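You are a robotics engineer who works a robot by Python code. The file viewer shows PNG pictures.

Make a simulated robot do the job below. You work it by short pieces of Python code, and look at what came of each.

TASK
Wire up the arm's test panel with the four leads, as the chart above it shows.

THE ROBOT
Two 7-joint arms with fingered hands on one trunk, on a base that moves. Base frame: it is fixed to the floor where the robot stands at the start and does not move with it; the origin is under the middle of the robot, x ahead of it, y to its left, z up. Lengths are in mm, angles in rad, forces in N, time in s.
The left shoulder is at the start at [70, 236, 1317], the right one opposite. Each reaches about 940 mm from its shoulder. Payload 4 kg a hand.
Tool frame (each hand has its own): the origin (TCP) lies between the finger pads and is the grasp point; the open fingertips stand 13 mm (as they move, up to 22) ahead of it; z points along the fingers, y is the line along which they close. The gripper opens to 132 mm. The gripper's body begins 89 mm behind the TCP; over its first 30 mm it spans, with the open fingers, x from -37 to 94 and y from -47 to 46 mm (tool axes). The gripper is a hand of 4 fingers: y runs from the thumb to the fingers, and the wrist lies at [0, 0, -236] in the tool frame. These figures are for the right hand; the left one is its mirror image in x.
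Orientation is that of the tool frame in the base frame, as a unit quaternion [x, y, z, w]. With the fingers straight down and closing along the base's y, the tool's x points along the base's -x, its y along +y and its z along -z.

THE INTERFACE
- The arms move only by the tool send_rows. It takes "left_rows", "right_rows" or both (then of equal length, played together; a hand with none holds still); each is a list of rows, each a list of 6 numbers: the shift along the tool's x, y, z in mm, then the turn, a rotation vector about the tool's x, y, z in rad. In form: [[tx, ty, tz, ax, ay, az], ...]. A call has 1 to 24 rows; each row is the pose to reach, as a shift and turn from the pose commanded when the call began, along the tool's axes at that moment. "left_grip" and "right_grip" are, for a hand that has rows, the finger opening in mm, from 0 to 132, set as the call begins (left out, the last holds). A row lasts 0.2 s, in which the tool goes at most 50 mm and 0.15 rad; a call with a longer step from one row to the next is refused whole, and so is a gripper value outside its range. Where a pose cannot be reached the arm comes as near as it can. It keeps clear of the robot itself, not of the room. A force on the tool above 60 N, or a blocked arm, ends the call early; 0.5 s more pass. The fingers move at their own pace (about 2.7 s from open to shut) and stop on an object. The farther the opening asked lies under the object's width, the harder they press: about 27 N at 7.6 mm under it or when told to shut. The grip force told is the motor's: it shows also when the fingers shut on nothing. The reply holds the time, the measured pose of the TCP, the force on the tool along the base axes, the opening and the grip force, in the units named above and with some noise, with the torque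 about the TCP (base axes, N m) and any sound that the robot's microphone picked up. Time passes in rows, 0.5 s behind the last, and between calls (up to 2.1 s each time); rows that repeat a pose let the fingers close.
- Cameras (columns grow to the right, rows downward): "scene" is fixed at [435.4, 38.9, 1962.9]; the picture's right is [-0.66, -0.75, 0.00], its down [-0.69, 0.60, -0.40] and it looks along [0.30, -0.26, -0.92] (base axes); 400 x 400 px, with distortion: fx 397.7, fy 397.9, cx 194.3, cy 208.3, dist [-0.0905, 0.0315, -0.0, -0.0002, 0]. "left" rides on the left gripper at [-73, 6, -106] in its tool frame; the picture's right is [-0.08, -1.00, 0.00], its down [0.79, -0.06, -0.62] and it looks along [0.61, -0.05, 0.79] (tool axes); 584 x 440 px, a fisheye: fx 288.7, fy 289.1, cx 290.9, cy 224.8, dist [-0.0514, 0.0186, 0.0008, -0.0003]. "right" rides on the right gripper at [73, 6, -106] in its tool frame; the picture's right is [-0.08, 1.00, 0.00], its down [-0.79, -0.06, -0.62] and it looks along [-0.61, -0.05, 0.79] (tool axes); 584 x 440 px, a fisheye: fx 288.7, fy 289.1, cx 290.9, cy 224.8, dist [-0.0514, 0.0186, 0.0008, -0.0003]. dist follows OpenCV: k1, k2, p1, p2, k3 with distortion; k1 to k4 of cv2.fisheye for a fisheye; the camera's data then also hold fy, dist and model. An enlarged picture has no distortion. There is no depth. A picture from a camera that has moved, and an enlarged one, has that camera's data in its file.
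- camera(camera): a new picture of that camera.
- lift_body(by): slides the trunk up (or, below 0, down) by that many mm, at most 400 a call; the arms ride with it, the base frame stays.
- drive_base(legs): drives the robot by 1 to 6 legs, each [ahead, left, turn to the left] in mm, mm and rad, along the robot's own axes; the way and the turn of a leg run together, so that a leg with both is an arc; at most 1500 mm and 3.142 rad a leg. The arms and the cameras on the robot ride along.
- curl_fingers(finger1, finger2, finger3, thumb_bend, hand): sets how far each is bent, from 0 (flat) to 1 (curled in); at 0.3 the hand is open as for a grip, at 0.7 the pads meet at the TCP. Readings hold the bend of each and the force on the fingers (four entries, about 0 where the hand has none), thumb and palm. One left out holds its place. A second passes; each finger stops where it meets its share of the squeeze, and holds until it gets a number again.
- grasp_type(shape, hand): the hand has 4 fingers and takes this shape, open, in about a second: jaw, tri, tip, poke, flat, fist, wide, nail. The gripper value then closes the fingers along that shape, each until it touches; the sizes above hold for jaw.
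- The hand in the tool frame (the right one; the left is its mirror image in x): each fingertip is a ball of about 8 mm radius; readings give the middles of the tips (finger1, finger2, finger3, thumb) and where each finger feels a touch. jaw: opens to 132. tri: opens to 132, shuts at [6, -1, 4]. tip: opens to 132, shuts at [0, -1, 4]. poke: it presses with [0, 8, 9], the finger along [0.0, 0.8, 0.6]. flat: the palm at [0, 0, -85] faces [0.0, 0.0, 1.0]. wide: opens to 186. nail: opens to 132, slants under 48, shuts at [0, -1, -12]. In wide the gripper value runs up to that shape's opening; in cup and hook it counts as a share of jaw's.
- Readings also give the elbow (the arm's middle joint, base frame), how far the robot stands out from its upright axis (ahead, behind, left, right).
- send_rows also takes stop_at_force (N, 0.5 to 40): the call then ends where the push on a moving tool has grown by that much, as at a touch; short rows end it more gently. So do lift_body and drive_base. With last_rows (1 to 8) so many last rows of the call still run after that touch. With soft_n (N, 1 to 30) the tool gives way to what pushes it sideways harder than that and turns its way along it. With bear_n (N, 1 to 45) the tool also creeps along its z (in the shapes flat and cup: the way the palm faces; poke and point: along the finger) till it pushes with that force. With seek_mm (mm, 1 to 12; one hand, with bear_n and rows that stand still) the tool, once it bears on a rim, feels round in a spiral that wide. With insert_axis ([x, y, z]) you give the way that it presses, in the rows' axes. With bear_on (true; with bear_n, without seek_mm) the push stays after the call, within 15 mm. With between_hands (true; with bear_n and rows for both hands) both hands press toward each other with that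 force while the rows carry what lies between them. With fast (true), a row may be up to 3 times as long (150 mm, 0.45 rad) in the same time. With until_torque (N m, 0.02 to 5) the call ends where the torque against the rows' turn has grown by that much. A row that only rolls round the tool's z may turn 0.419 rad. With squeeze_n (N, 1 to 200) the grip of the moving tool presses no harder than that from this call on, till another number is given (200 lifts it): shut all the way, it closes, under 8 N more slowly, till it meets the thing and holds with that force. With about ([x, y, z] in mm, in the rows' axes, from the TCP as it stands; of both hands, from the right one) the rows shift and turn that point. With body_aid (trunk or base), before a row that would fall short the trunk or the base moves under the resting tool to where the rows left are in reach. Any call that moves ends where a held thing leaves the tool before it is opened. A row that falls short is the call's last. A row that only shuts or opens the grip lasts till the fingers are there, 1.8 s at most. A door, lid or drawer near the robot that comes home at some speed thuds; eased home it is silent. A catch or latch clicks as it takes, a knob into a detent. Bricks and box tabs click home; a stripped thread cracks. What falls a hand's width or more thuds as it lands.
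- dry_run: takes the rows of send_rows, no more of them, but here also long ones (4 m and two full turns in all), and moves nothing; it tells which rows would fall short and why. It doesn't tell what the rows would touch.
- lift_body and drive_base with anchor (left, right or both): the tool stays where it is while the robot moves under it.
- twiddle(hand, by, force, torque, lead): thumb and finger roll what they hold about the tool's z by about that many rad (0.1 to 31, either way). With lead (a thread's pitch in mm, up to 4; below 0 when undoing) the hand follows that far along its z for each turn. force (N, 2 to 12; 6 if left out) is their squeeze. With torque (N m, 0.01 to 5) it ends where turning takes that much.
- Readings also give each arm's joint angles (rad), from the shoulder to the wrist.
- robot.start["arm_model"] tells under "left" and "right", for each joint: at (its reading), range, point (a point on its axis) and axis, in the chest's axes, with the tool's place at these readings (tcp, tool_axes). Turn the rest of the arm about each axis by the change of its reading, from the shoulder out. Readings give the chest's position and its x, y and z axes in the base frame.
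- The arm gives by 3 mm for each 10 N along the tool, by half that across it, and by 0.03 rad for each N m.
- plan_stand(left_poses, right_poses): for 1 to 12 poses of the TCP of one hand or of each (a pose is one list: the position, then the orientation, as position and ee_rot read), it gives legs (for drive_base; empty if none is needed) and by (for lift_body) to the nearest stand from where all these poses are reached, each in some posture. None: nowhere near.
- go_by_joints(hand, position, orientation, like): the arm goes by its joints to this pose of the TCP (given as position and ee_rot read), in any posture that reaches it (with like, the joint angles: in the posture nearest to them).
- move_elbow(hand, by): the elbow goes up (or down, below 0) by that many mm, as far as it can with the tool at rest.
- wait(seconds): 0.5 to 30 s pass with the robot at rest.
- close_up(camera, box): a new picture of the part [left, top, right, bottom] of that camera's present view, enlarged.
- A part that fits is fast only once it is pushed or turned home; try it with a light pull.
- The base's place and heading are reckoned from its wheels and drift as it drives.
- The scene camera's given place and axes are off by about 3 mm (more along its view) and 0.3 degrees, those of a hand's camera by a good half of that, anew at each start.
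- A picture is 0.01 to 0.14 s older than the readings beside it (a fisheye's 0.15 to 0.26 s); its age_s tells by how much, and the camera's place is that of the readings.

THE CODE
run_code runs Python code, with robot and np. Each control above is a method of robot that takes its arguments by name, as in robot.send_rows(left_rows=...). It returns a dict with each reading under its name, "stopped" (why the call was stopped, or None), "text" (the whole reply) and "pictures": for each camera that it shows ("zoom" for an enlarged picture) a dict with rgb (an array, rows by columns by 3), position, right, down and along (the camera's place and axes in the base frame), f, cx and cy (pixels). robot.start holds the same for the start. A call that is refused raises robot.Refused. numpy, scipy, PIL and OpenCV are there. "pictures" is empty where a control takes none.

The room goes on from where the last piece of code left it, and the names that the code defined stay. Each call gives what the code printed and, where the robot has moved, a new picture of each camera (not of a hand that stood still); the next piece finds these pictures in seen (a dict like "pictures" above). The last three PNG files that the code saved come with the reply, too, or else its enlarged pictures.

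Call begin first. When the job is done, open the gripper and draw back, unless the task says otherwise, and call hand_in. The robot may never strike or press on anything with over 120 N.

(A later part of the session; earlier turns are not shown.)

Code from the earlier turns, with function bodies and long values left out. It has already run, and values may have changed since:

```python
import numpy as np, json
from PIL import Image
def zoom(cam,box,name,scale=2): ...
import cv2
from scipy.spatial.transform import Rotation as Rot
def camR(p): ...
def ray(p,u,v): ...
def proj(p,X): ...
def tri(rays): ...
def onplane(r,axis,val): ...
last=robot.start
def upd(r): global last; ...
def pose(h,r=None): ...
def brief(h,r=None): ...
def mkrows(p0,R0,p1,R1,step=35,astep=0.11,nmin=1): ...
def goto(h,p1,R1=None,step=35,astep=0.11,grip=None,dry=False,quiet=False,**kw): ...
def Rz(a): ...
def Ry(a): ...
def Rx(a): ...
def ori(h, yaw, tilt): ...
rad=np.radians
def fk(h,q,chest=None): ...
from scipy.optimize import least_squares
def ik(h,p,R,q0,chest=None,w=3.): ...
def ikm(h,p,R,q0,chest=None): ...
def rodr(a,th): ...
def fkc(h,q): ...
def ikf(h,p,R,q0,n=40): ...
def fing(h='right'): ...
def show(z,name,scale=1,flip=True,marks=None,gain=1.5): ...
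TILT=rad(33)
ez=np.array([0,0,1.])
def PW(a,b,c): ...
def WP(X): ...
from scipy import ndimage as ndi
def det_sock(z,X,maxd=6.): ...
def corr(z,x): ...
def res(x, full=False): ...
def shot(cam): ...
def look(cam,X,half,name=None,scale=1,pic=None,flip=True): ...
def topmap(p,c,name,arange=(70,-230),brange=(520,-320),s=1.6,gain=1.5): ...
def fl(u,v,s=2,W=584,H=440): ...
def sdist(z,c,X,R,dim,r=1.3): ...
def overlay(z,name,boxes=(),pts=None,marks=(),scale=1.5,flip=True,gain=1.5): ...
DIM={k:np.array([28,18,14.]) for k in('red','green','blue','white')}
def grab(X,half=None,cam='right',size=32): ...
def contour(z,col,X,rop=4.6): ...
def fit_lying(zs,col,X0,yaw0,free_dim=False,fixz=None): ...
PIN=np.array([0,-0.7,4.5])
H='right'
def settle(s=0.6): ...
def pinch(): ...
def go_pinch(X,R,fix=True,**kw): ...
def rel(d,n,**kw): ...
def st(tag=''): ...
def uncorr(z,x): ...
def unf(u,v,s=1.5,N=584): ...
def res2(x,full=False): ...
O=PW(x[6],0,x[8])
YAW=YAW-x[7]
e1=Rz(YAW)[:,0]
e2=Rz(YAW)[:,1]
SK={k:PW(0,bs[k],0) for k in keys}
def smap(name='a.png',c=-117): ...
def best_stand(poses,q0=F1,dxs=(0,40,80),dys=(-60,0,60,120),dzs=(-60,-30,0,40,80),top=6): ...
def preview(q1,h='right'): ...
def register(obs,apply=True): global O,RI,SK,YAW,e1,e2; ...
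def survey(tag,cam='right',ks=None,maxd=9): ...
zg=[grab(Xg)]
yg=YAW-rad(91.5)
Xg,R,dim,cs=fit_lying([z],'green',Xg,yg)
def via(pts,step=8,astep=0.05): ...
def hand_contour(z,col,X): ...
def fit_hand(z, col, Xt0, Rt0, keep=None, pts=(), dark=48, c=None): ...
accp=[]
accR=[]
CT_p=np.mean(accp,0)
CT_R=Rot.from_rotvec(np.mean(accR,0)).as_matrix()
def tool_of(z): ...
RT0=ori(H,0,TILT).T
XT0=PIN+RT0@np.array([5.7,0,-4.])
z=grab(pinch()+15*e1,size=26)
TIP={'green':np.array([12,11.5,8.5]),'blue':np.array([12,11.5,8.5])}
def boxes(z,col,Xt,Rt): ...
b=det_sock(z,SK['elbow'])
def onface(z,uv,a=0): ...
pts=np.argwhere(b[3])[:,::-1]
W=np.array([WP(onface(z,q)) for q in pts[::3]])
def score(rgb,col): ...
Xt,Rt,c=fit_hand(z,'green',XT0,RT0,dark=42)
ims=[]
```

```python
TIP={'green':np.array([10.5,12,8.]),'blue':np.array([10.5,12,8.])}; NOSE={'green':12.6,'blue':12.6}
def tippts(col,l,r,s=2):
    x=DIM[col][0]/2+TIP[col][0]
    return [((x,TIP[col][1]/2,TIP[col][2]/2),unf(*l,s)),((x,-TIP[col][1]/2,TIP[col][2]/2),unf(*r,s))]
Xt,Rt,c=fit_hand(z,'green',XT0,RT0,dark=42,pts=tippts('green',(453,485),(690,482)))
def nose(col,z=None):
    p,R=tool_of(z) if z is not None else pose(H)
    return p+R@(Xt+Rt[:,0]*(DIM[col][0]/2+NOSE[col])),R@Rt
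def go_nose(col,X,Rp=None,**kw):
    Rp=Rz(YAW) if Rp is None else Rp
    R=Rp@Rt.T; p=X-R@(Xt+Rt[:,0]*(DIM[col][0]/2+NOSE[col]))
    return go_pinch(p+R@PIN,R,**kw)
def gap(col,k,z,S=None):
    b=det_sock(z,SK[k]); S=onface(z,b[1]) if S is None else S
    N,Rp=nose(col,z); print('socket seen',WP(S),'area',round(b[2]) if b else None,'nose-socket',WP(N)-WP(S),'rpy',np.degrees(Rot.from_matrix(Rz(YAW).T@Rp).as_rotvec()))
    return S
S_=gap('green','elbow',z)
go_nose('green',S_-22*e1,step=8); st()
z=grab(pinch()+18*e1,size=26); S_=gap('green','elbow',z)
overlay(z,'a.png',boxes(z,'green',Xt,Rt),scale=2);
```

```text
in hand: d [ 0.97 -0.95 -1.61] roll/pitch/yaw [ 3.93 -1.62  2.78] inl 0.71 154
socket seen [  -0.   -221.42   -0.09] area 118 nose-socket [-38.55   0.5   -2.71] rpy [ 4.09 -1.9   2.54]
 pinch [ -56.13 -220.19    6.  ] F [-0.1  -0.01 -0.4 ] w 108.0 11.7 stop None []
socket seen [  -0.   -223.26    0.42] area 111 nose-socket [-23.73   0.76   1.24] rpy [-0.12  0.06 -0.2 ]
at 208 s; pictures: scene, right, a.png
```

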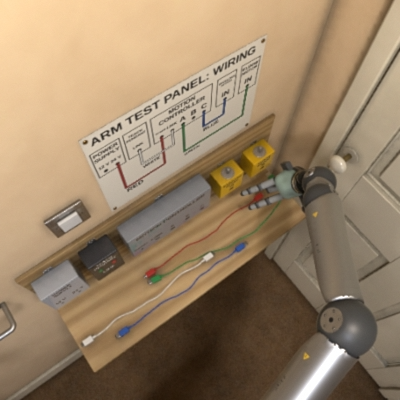

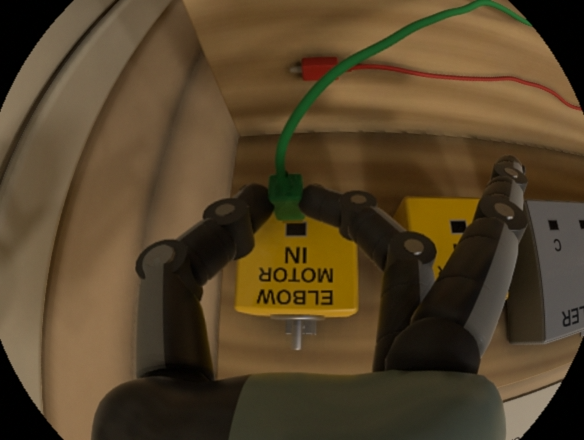

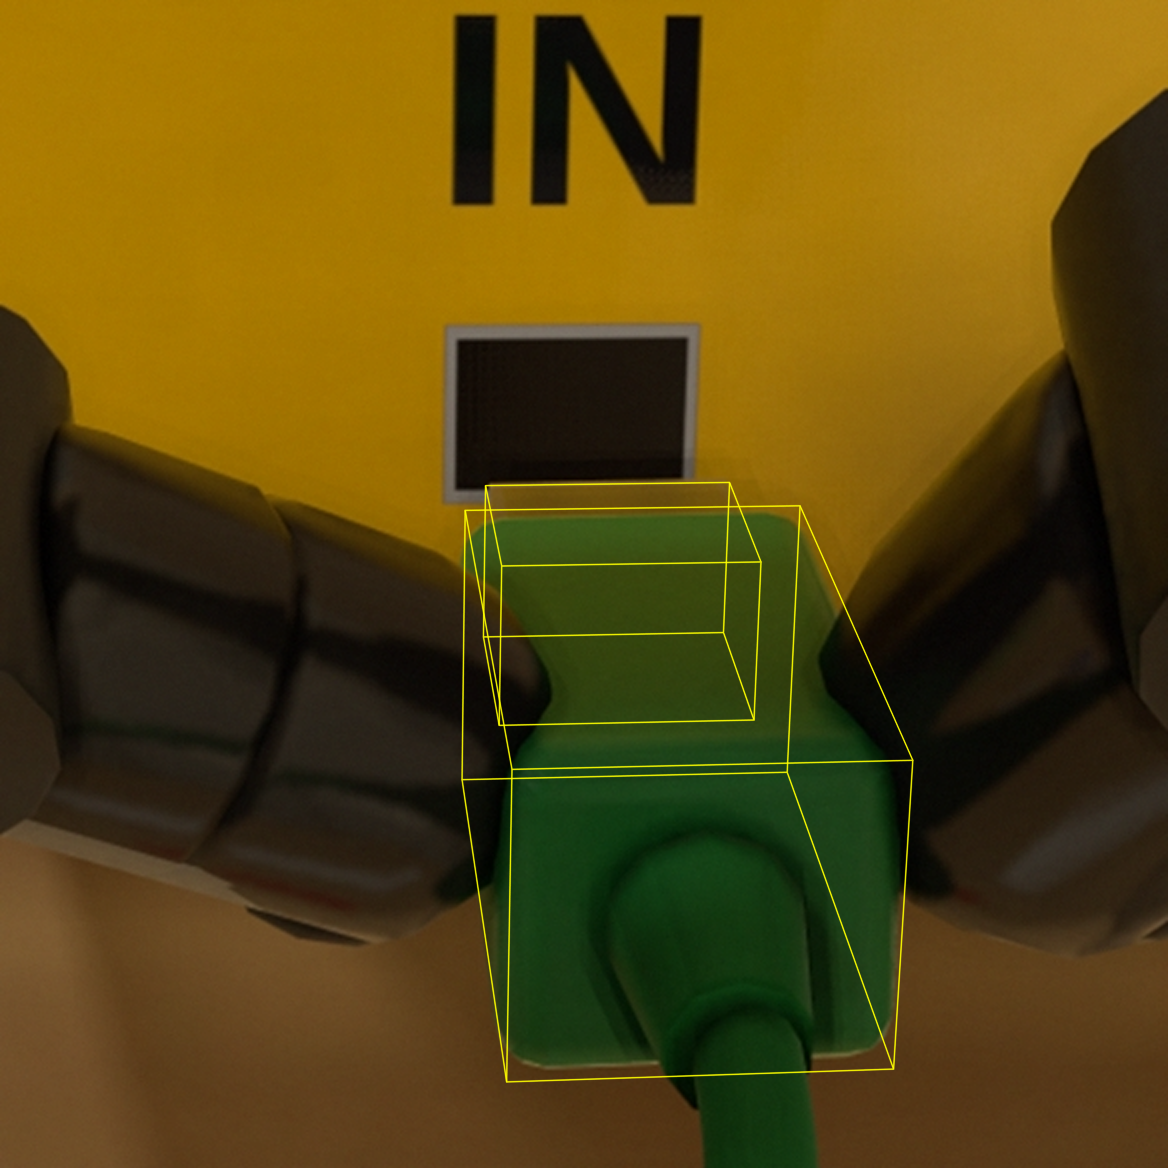

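```python
SZ={k:(13.2,9.3) for k in('elbow','shoulder','A','B','C')}
def face_img(z,S,half=12,s=20):
    B=np.arange(half,-half,-1/s);C=np.arange(half,-half,-1/s)
    X=S+B[None,:,None]*e2+C[:,None,None]*ez
    uv=proj(z,X.reshape(-1,3)).reshape(len(C),len(B),2).astype(np.float32)
    return cv2.remap(z['rgb'],uv[...,0],uv[...,1],cv2.INTER_CUBIC),B,C
def sock_top(z,k,S):
    im,B,C=face_img(z,S); g=cv2.GaussianBlur(im.astype(np.float32).max(2),(0,0),1.5); w,h=SZ[k]
    cols=abs(B)<w/2-3; prof=g[:,cols].mean(1); d=np.gradient(prof); rng=abs(C-h/2)<3.5
    # inner edge = last strong bright->dark step going down
    idx=np.where(rng)[0]; i=idx[np.argmin(d[idx])]; top=C[i]
    rows=(C<top-0.4)&(C>top-1.3); prof=g[rows].mean(0); d=np.gradient(prof)
    il=np.where(abs(B-w/2)<3.5)[0]; ir=np.where(abs(B+w/2)<3.5)[0]
    l=B[il[np.argmin(d[il])]]; r=B[ir[np.argmax(d[ir])]]
    return S+(l+r)/2*e2+(top-h/2)*ez,l-r
def aim(col,k,S,refit=True,name='a.png',dark=42):
    global Xt,Rt
    z=grab(pinch()+18*e1,size=26); S,w=sock_top(z,k,S)
    N,Rp=nose(col,z); d=WP(N)-WP(S)
    print('socket',WP(S),'w',round(w,2),'nose-socket',d,'rpy',np.degrees(Rot.from_matrix(Rz(YAW).T@Rp).as_rotvec()))
    if name: overlay(z,name,boxes(z,col,Xt,Rt),marks=[S+i*SZ[k][0]/2*e2+SZ[k][1]/2*ez for i in(-1,1)],scale=2)
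    return z,S,d
Xt,Rt,c=fit_hand(z,'green',XT0,RT0,dark=42,pts=tippts('green',(487,486),(726,483)))
S_,w=sock_top(z,'elbow',S_); N,Rp=nose('green',z); d=WP(N)-WP(S_); print(WP(S_),w,d)
rel((-9-d[0])*e1-d[1]*e2-d[2]*ez,6); z,S_,d=aim('green','elbow',S_)
rel((-3.5-d[0])*e1-d[1]*e2-d[2]*ez,5); z,S_,d=aim('green','elbow',S_); st()
```

```text
in hand: d [ 1.53 -0.97 -1.9 ] roll/pitch/yaw [ 3.64 -1.63  3.02] inl 0.79 154
[  -0.   -223.33    0.07] 13.050000000000185 [-23.18   0.88   1.28]
socket [  -0.   -222.71    0.67] w 12.95 nose-socket [-6.39 -0.68 -0.96] rpy [-0.35  0.03  0.05]
socket [  -0.   -222.08   -0.18] w 13.05 nose-socket [-4.45  0.48  0.39] rpy [-0.42  0.08  0.12]
 pinch [ -36.27 -221.35    3.7 ] F [ 0.13  0.81 -0.5 ] w 108.0 11.6 stop None []
at 212 s; pictures: scene, right, a.png
```

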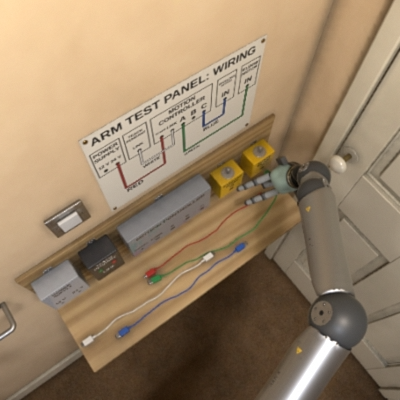

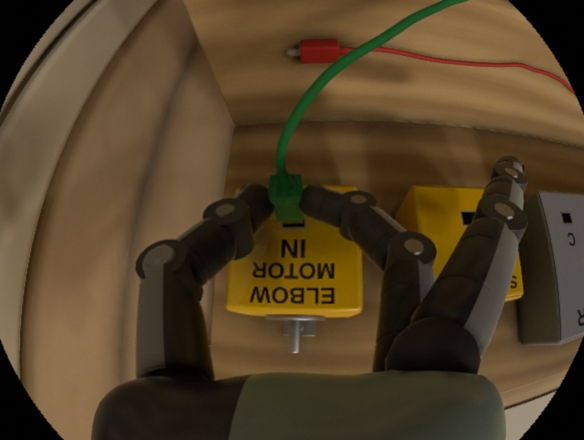

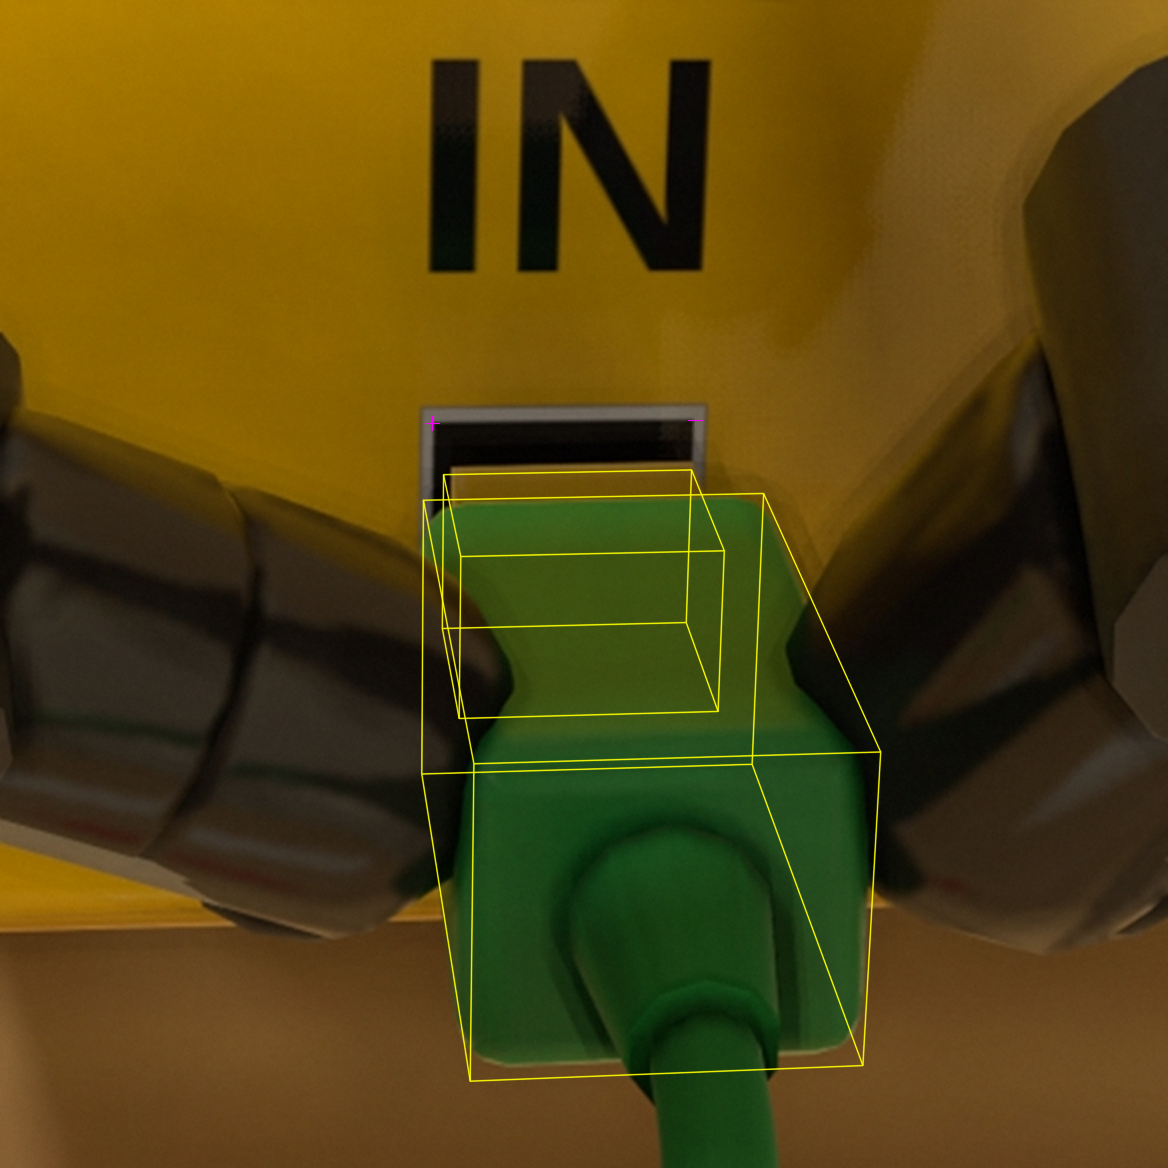

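```python
def mf(): 
    F=np.array(last[H+'_mean force']); return np.array([F@e1,F@e2,F[2]])
r=rel(10*e1-0.2*e2-0.6*ez,14,stop_at_force=4); st(); print(r['text'][-300:])
z,S2,d=aim('green','elbow',S_); st(); print(mf()); fing()
```

```text
pinch [ -27.46 -219.91    4.6 ] F [-2.45  0.5   0.1 ] w 108.0 11.9 stop stopped in row 14 (right hand): the force on the tool changed by as much as was asked; the commanded pose now lies on the row's line, as far along as the tool got []
616.0, 872.0]
chest position: [201.1, 330.0, 1113.4]
chest axes: [[1.0, -0.0064, -0.0021], [0.0064, 1.0, 0.0009], [0.0021, -0.0009, 1.0]]
stopped in row 14 (right hand): the force on the tool changed by as much as was asked; the commanded pose now lies on the row's line, as far along as the tool got
socket [  -0.   -221.83   -0.93] w 13.1 nose-socket [3.88 0.31 0.27] rpy [-0.28  0.24  0.06]
 pinch [ -27.47 -219.71    5.  ] F [-2.48 -0.31  0.7 ] w 108.0 12.1 stop None []
[-2.9  -0.03  0.17]
fingers bend [0.0, 0.69, 0.0, 0.67] tips [[23.4, 104.4, -12.8], [1.0, 12.3, 3.4], [-23.1, 101.9, -12.5], [0.7, -16.1, 3.9]] ff [0.2, 12.2, 0.1, 0.0, 12.1, 0.0] w 108.0 12.1
at 217 s; pictures: scene, right, a.png
```

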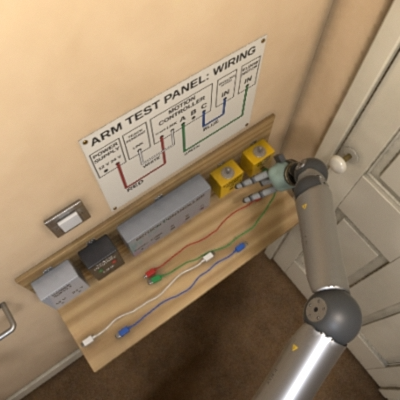

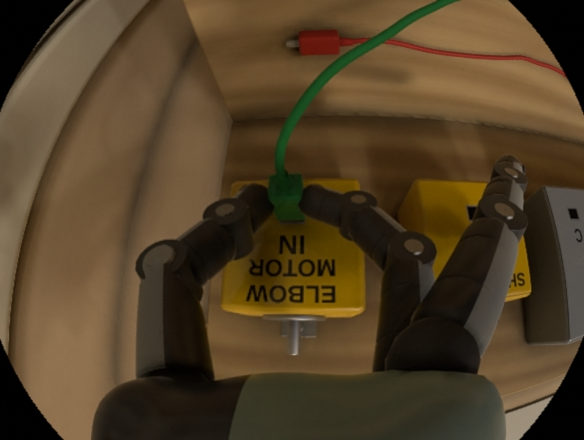

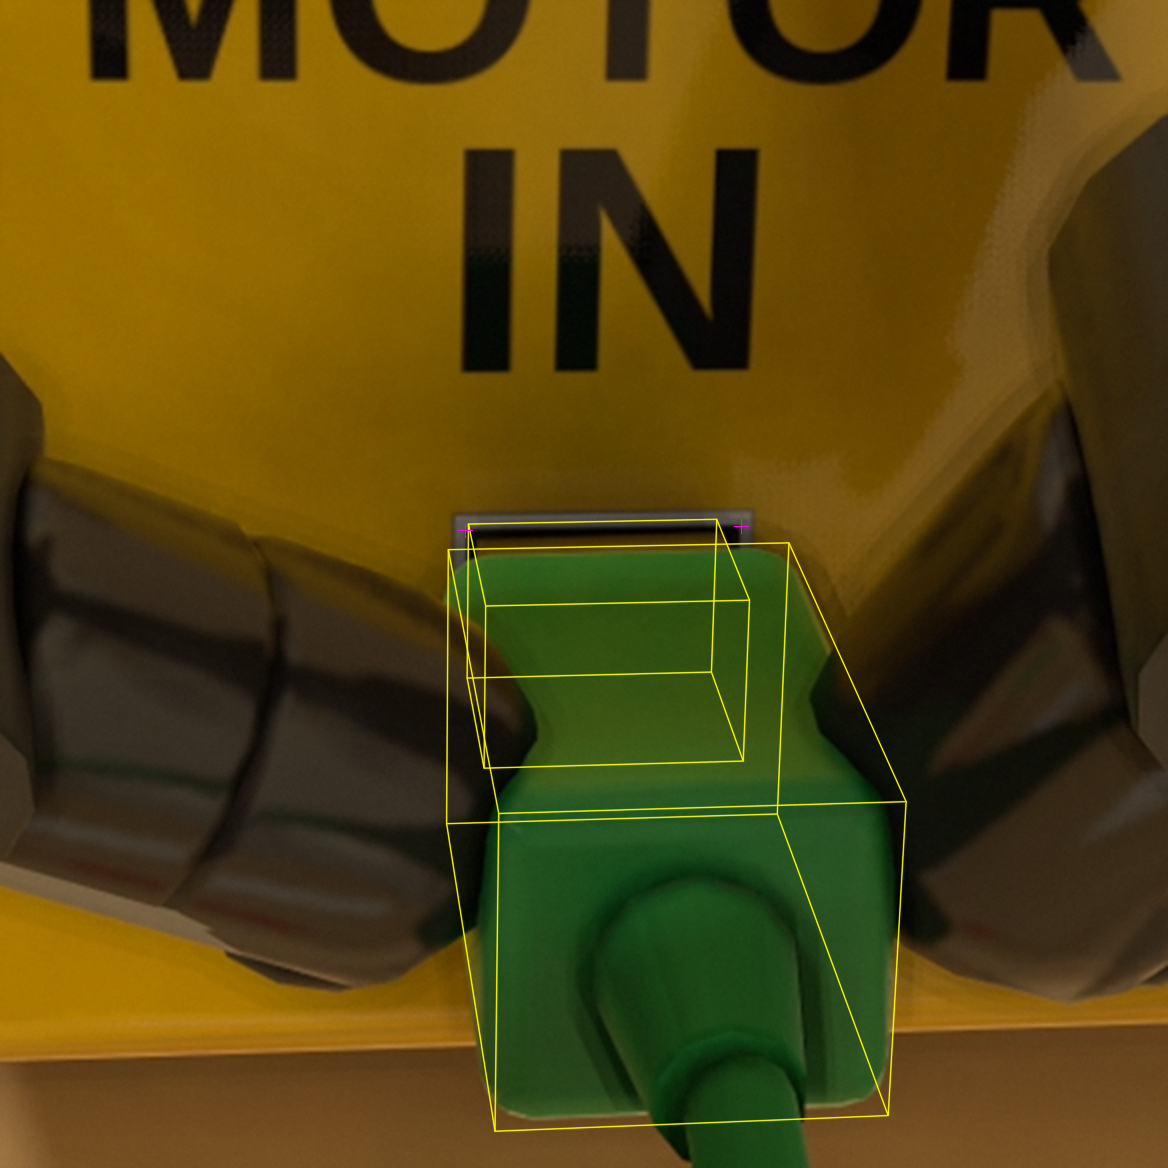

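```python
def extra(r):
    known=('t:','left_','right_','trunk','robot x','stands','chest')
    print([l for l in r['text'].split('\n') if not l.startswith(known)])
r=rel(12*e1,18,stop_at_force=10); st(); extra(r); print(last.get('right_touch'))
z=grab(pinch()+18*e1,size=26); st(); print(mf()); fing(); print(WP(nose('green',z)[0]))
overlay(z,'a.png',boxes(z,'green',Xt,Rt),scale=2);
```

```text
pinch [ -23.13 -220.55    5.37] F [-5.8   1.02 -1.  ] w 108.0 12.6 stop stopped in row 18 (right hand): the force on the tool changed by as much as was asked; the commanded pose now lies on the row's line, as far along as the tool got []
["right joints allow a turn about the tool's z of: [3.316, -4.887]", "stopped in row 18 (right hand): the force on the tool changed by as much as was asked; the commanded pose now lies on the row's line, as far along as the tool got"]
[None, [-0.1, 6.8, 3.1], None, [-0.2, -9.2, 3.2]]
 pinch [ -23.12 -220.47    5.49] F [-5.75  0.33  0.  ] w 108.0 12.6 stop None []
[-5.33 -0.06  0.54]
fingers bend [0.0, 0.69, 0.0, 0.67] tips [[23.4, 104.4, -12.8], [1.0, 12.3, 3.4], [-23.2, 104.5, -12.6], [0.7, -16.1, 3.9]] ff [0.1, 12.7, 0.2, 0.0, 12.4, 0.1] w 108.0 12.6
[   9.11 -222.29   -1.05]
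at 222 s; pictures: scene, right, a.png
```

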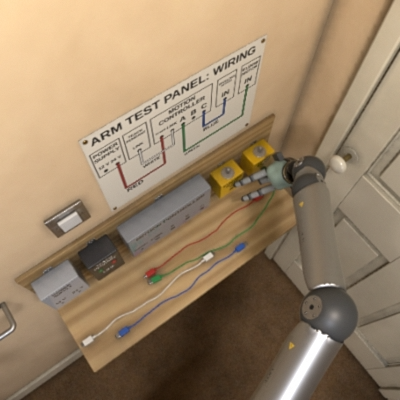

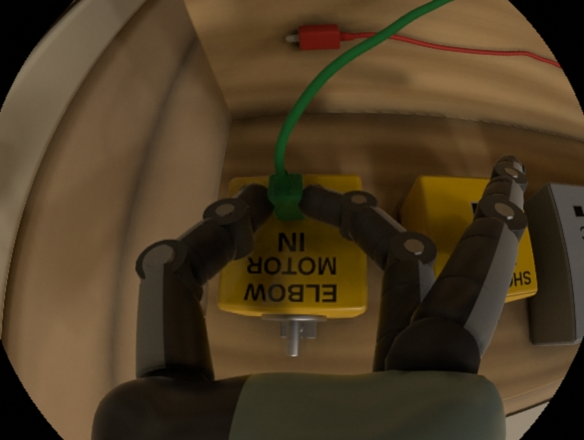

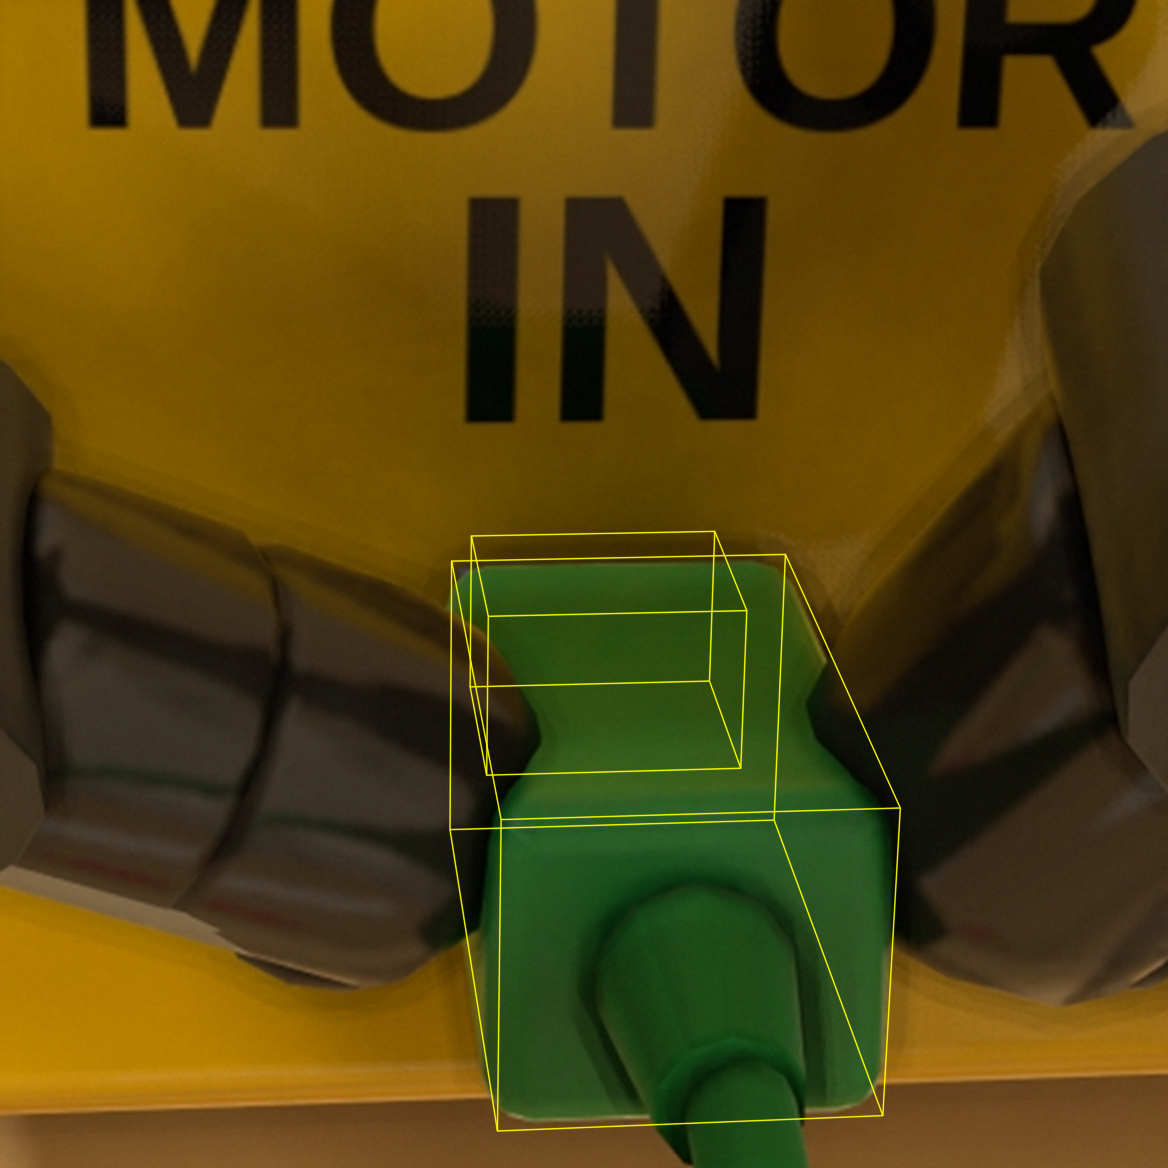

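```python
z1=look('scene',SK['elbow']-12*e1,22,'a.png',2)
z2=look('left',SK['elbow']-12*e1,20,'b.png',1.5)
```

```text
at 222 s; pictures: a.png, b.png
```

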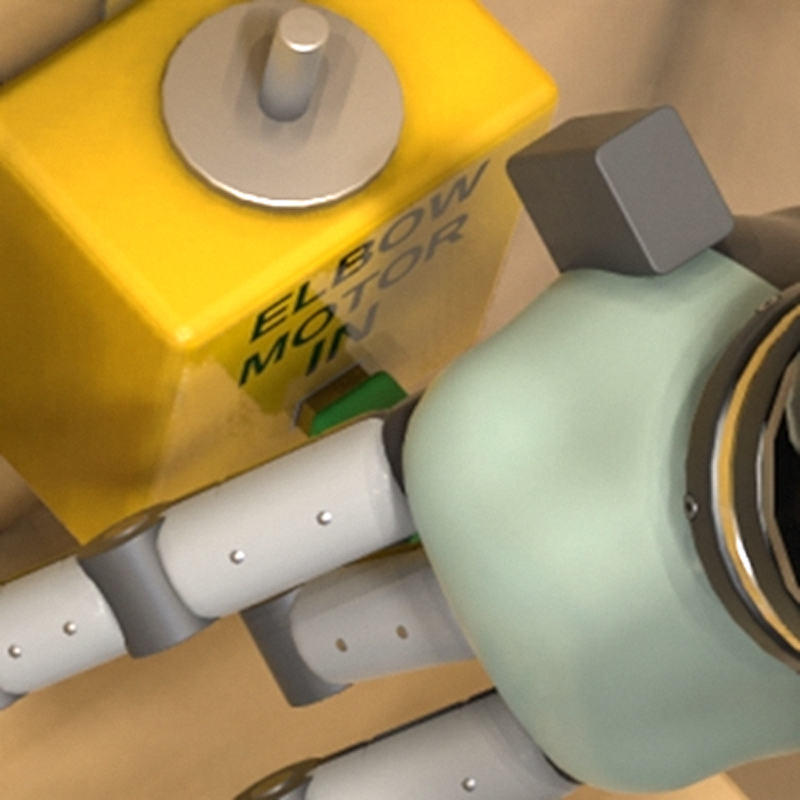

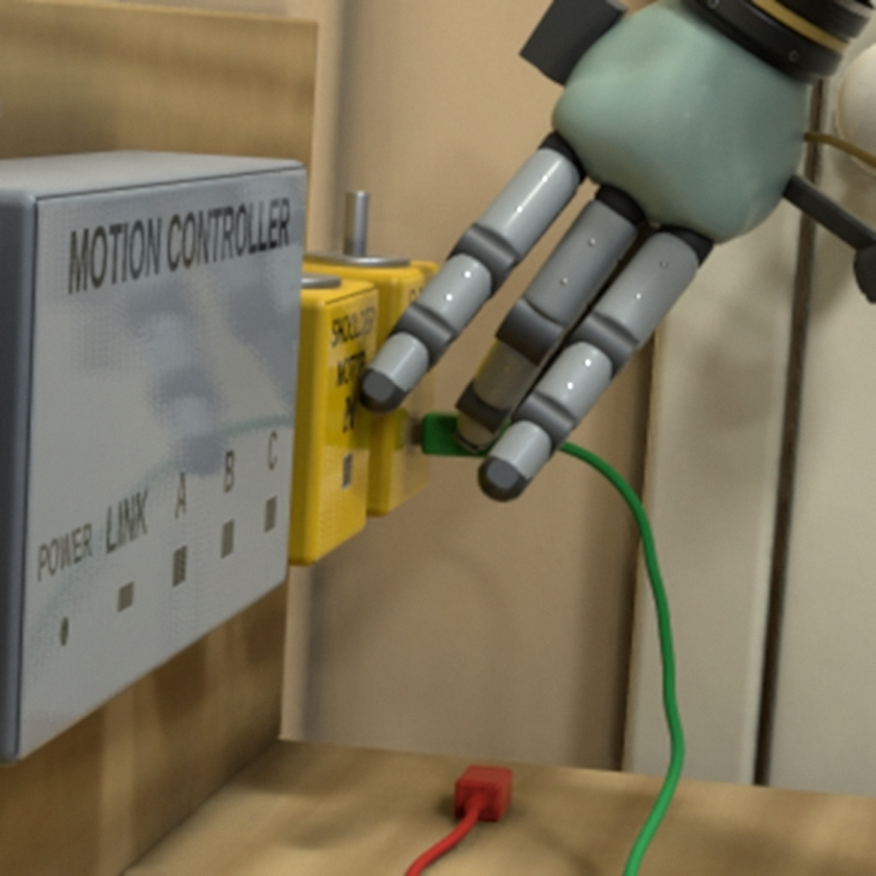

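```python
for i in range(4):
    r=rel(1.6*e1,3); st(); print(last['right_finger forces'],[l for l in r['text'].split('\n') if not l.startswith(('t:','left','right','trunk','robot x','stands','chest'))])
    if np.array(last['right_wrist_force'])@e1<-15 or last['right_finger forces'][2]>1.5: break
z=grab(pinch()+18*e1,size=26); st(); print(mf()); fing(); print(WP(nose('green',z)[0]))
overlay(z,'a.png',boxes(z,'green',Xt,Rt),scale=1.5);
z2=look('left',SK['elbow']-12*e1,10,'b.png',1.5)
```

```text
pinch [ -23.03 -220.36    5.29] F [-5.08 -0.42  1.3 ] w 108.0 12.7 stop None []
[0.1, 12.6, 0.3, 0.0, 12.8, 0.0] []
 pinch [ -22.74 -220.24    5.49] F [-7.94 -1.06  1.  ] w 108.0 12.5 stop None []
[0.0, 12.7, 0.6, 0.0, 12.9, 0.0] []
 pinch [ -20.25 -221.32    4.58] F [-10.77  -0.79   1.3 ] w 108.0 14.4 stop None []
[0.1, 12.7, 2.3, 0.1, 12.9, 0.0] []
 pinch [ -19.98 -220.79    4.69] F [-12.1  -0.5   0.9] w 108.0 14.3 stop None []
[-11.27  -0.27   1.59]
fingers bend [0.0, 0.69, 0.01, 0.67] tips [[23.4, 104.4, -12.8], [1.0, 12.3, 3.4], [-22.8, 102.4, -13.0], [0.7, -16.1, 3.9]] ff [0.0, 12.4, 2.4, 0.0, 13.4, 0.1] w 108.0 14.3
[  11.94 -221.4    -1.53]
at 225 s; pictures: scene, a.png, b.png
```

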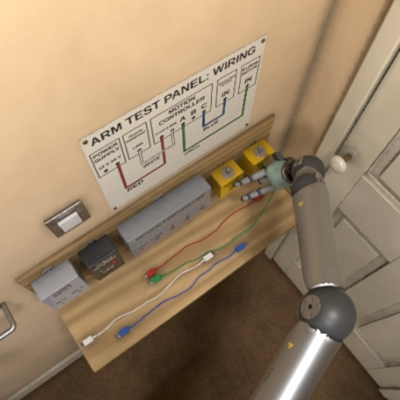

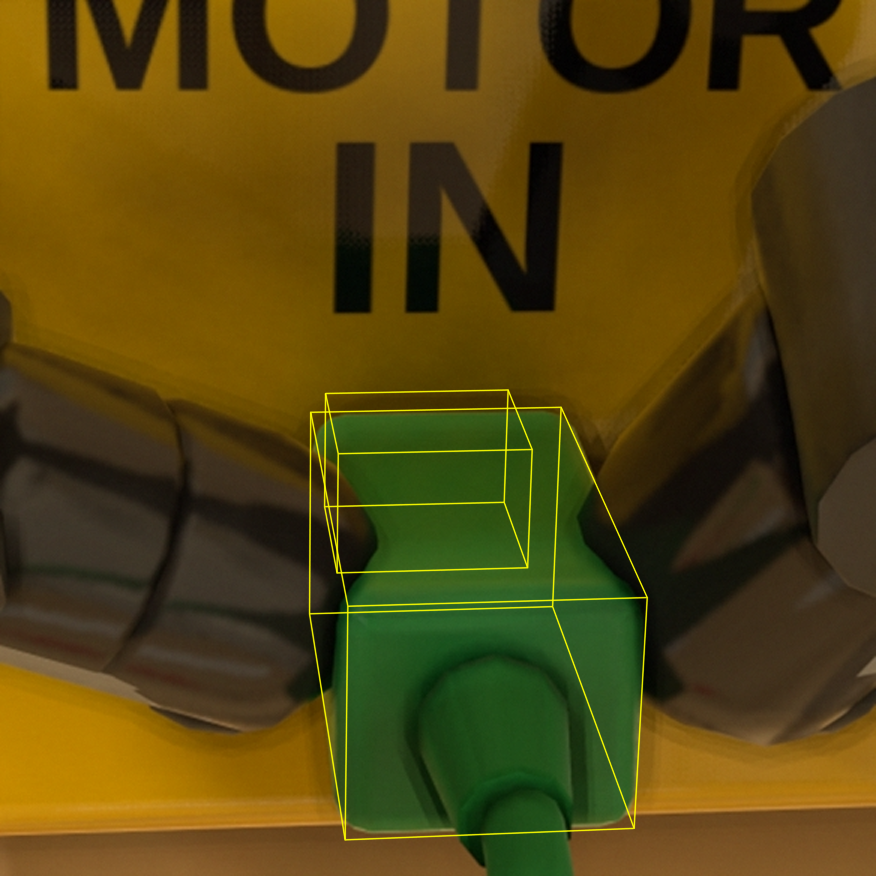

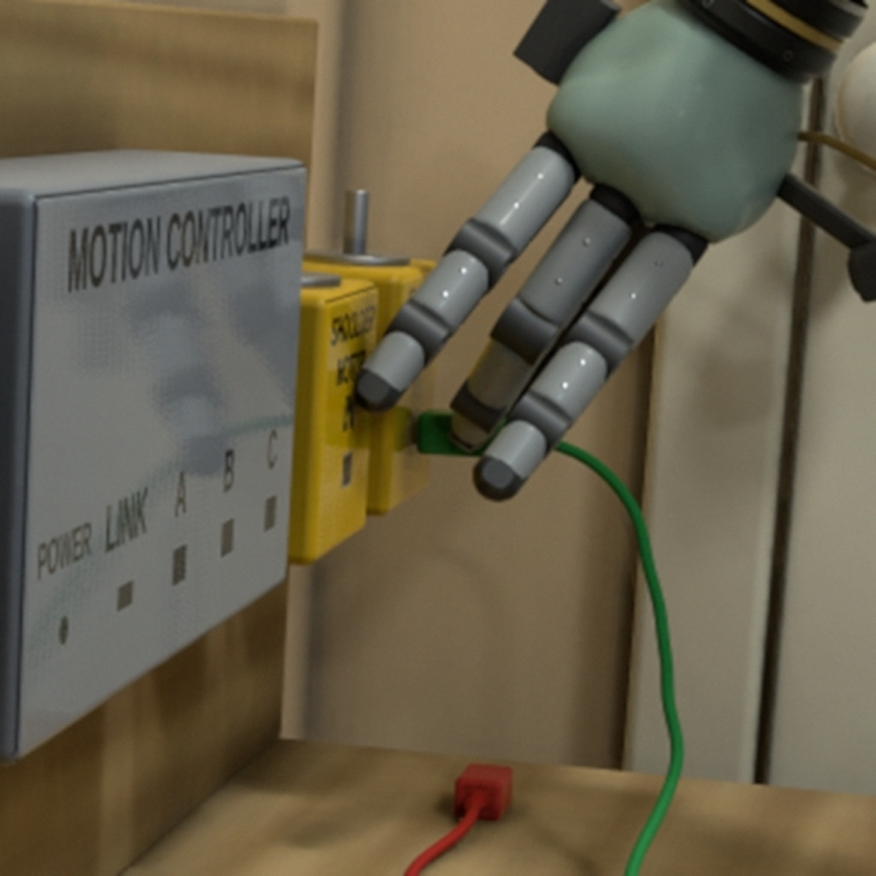

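```python
rel(-3.5*e1,4); st()
r=upd(robot.curl_fingers(finger2=0.62,thumb_bend=0.62,hand='right')); fing(); st()
Sg=PW(0,-221.6,-0.6)
R45=ori(H,YAW,rad(46))
go_pinch(Sg-26*e1+[0,0,1],R45,step=3,astep=0.04); st()
z=grab(Sg-14*e1,size=26)
Xq,Rq,dim,cs=fit_lying([z],'green',Sg-14.5*e1,YAW); print('pinch in plug',Rq.T@(pinch()-Xq))
overlay(z,'a.png',[(Xq,Rq,dim)],cs[0],marks=[pinch()]);
z2=look('left',SK['elbow']-12*e1,10,'b.png',1.5)
z1=look('scene',SK['elbow']-12*e1,22,'c.png',2)
```

```text
pinch [ -21.28 -220.6     4.8 ] F [-5.86  0.52  0.4 ] w 108.0 13.0 stop None []
fingers bend [0.0, 0.63, 0.0, 0.61] tips [[23.4, 104.4, -12.8], [-0.3, 21.1, 2.6], [-22.8, 106.9, -17.0], [-0.2, -25.2, 4.3]] ff [0.1, 0.1, 1.2, 0.0, 0.1, 0.1] w 116.1 0.4
 pinch [ -19.41 -219.05    4.2 ] F [-1.    0.02  0.3 ] w 116.1 0.4 stop None []
 pinch [ -26.05 -221.3     2.17] F [0.49 0.14 0.2 ] w 114.8 0.0 stop None []
green abc [ -16.39 -221.17   -1.16] yaw 1.4 dim [27.4 15.4 13.5] inl 0.87 off [ 0. -0.]
pinch in plug [-9.85 -0.    3.23]
at 231 s; pictures: scene, right, a.png, b.png, c.png
```

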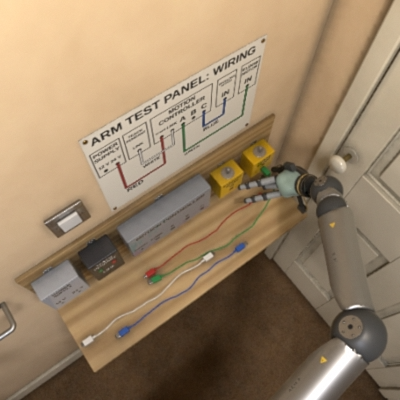

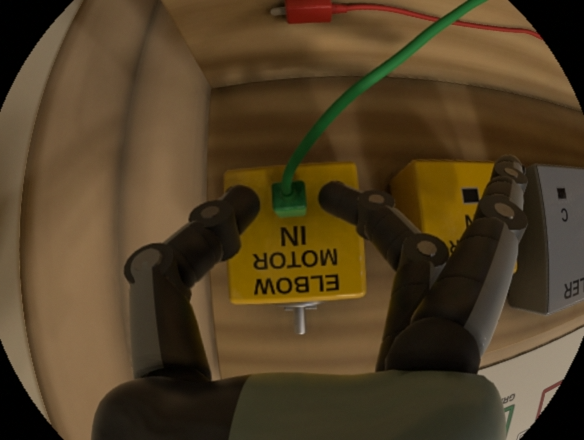

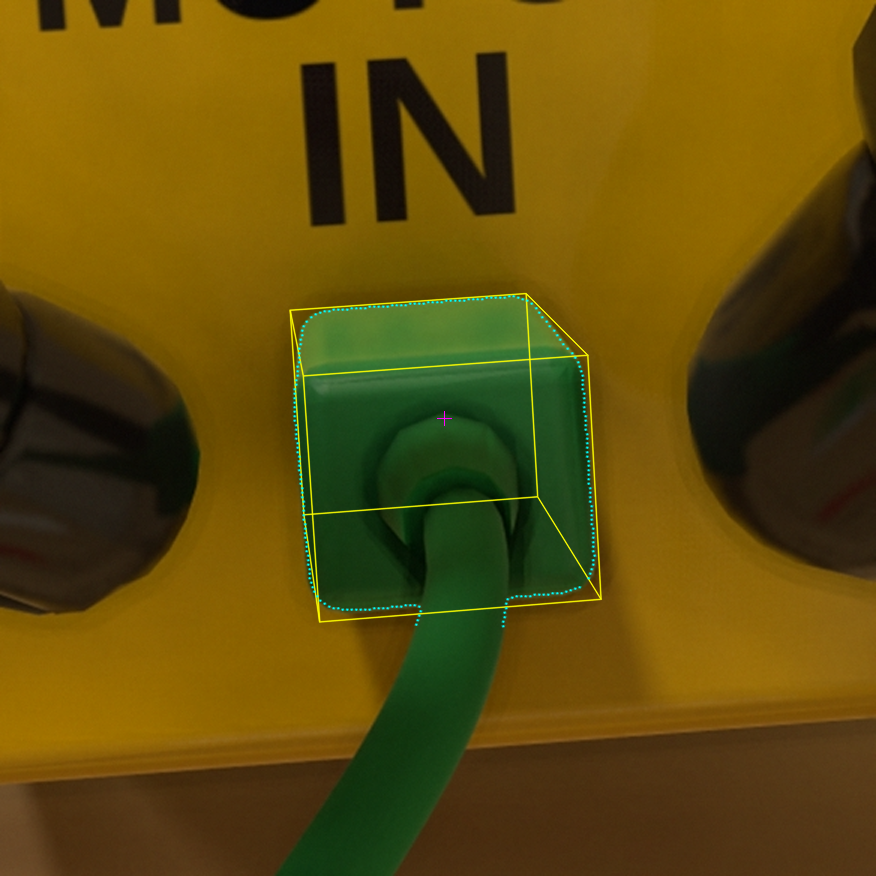

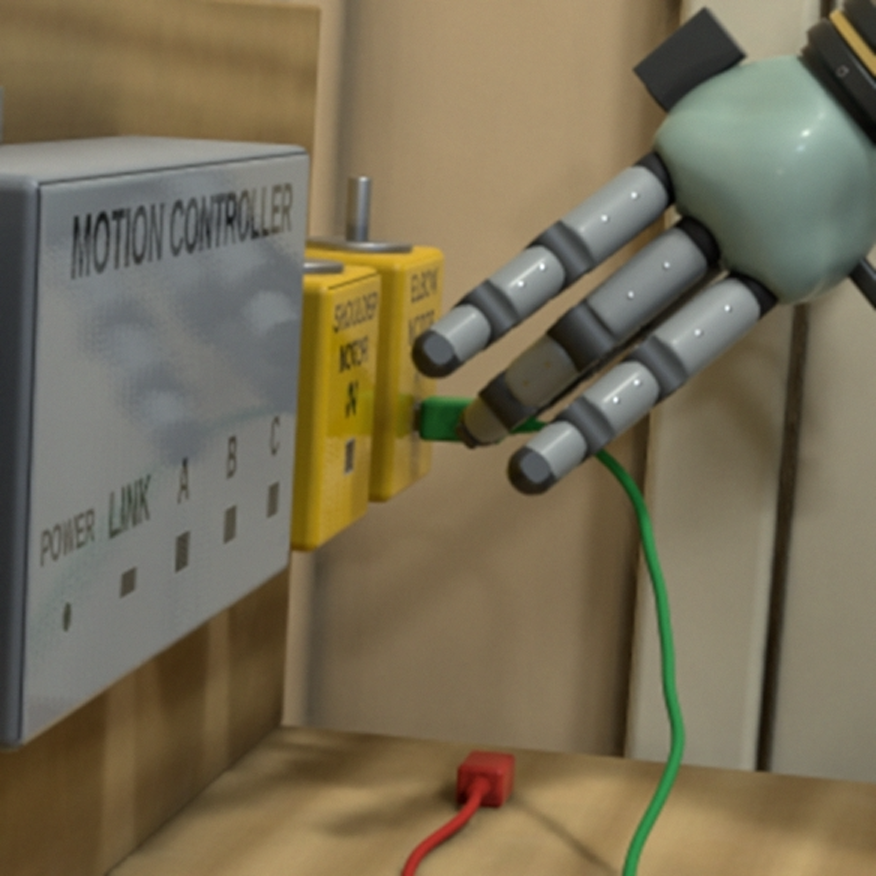

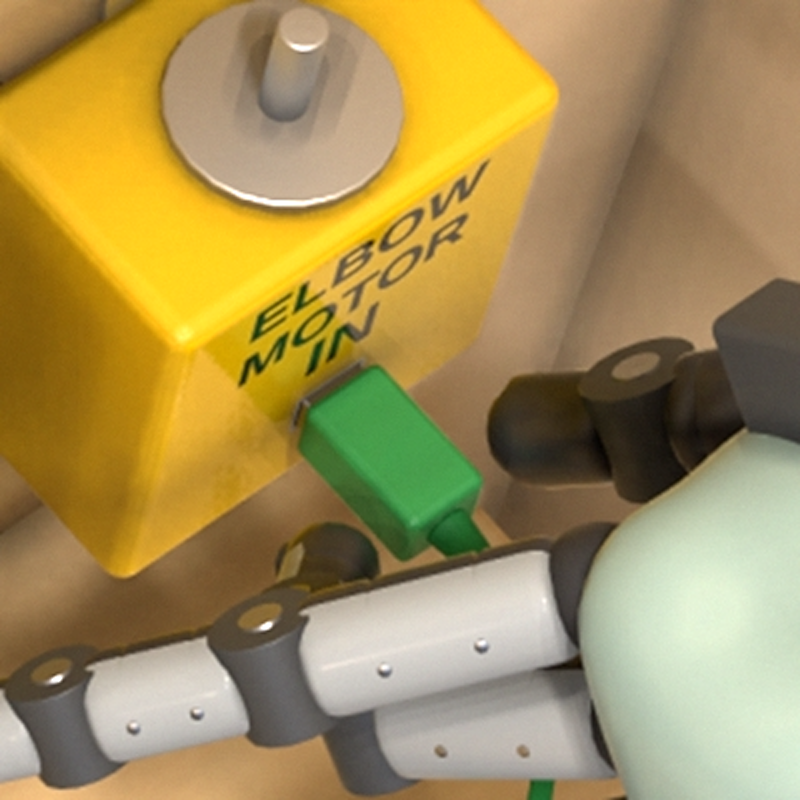

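```python
def snd(r): return [l for l in r['text'].split('\n') if not l.startswith(('t:','left','right','trunk','robot x','stands','chest'))]
rel(3.5*e1-3*ez,4); st()
r=upd(robot.curl_fingers(finger2=0.85,thumb_bend=0.85,hand='right')); fing(); st()
def push(fmax=20,step=1.5,n=10):
    for i in range(n):
        r=rel(step*e1,3); F=np.array(last[H+'_wrist_force']); ff=last[H+'_finger forces']
        print('   ',WP(pinch()),np.array([F@e1,F@e2,F[2]]),ff,snd(r))
        if F@e1<-fmax or ff[2]>1.5 or ff[0]>1.5: break
push(19)
z=grab(Sg-14*e1,size=26); Xq,Rq,dim,cs=fit_lying([z],'green',Sg-14.5*e1,YAW); st(); print(mf())
overlay(z,'a.png',[(Xq,Rq,dim)],cs[0],marks=[pinch()]);
z1=look('scene',SK['elbow']-12*e1,22,'c.png',2)
```

```text
pinch [ -21.67 -222.23    0.25] F [-0.27  0.88 -0.2 ] w 114.8 0.1 stop None []
fingers bend [0.0, 0.64, 0.0, 0.67] tips [[23.4, 104.4, -12.8], [0.8, 18.6, 4.8], [-22.6, 104.1, -13.6], [-0.6, -9.2, -1.0]] ff [0.1, 12.6, 0.1, 0.1, 21.5, 0.1] w 100.4 17.3
 pinch [ -20.67 -224.57   -0.63] F [ 4.11 -9.69  0.4 ] w 100.4 17.3 stop None []
    [ -20.89 -225.59   -1.24] [ 3.63 -9.93 -0.8 ] [0.0, 12.9, 0.1, 0.0, 23.1, 0.1] []
    [ -20.47 -225.86   -1.55] [ -0.03 -10.54   0.9 ] [0.0, 13.3, 0.1, 0.0, 23.4, 0.0] []
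    [ -20.35 -226.15   -2.25] [ -0.92 -10.71  -0.3 ] [0.0, 13.4, 0.0, 0.1, 24.3, 0.0] []
    [ -19.91 -226.62   -2.45] [-3.85 -9.25  0.1 ] [0.1, 13.6, 0.1, 0.1, 23.8, 0.1] []
    [ -18.83 -227.63   -2.86] [-6.7  -9.99  0.  ] [0.0, 14.0, 0.1, 0.0, 25.0, 0.0] []
    [ -18.4  -227.99   -3.16] [ -8.38 -11.53  -0.3 ] [0.0, 14.2, 0.0, 0.1, 25.6, 0.0] []
    [ -18.25 -227.49   -3.16] [-11.34 -13.38  -0.8 ] [0.1, 14.0, 0.1, 0.0, 27.8, 0.0] []
    [ -17.71 -227.95   -3.36] [-13.14 -12.13   0.2 ] [0.0, 14.6, 0.1, 0.0, 27.8, 0.1] []
    [ -18.54 -227.72   -2.56] [-14.91 -12.57   0.1 ] [0.0, 14.7, 0.0, 0.1, 29.3, 0.0] []
    [ -16.31 -229.13   -2.37] [-17.58 -13.09   1.  ] [0.0, 14.9, 0.1, 0.0, 29.4, 0.0] []
green abc [ -10.3  -219.07    0.44] yaw -5.1 dim [27.4 15.4 13.5] inl 0.74 off [0. 0.]
 pinch [ -16.21 -229.12   -2.37] F [-18.6  -12.88  -0.4 ] w 96.5 22.5 stop None []
[-17.65 -13.22  -0.06]
at 241 s; pictures: scene, right, a.png, c.png
```

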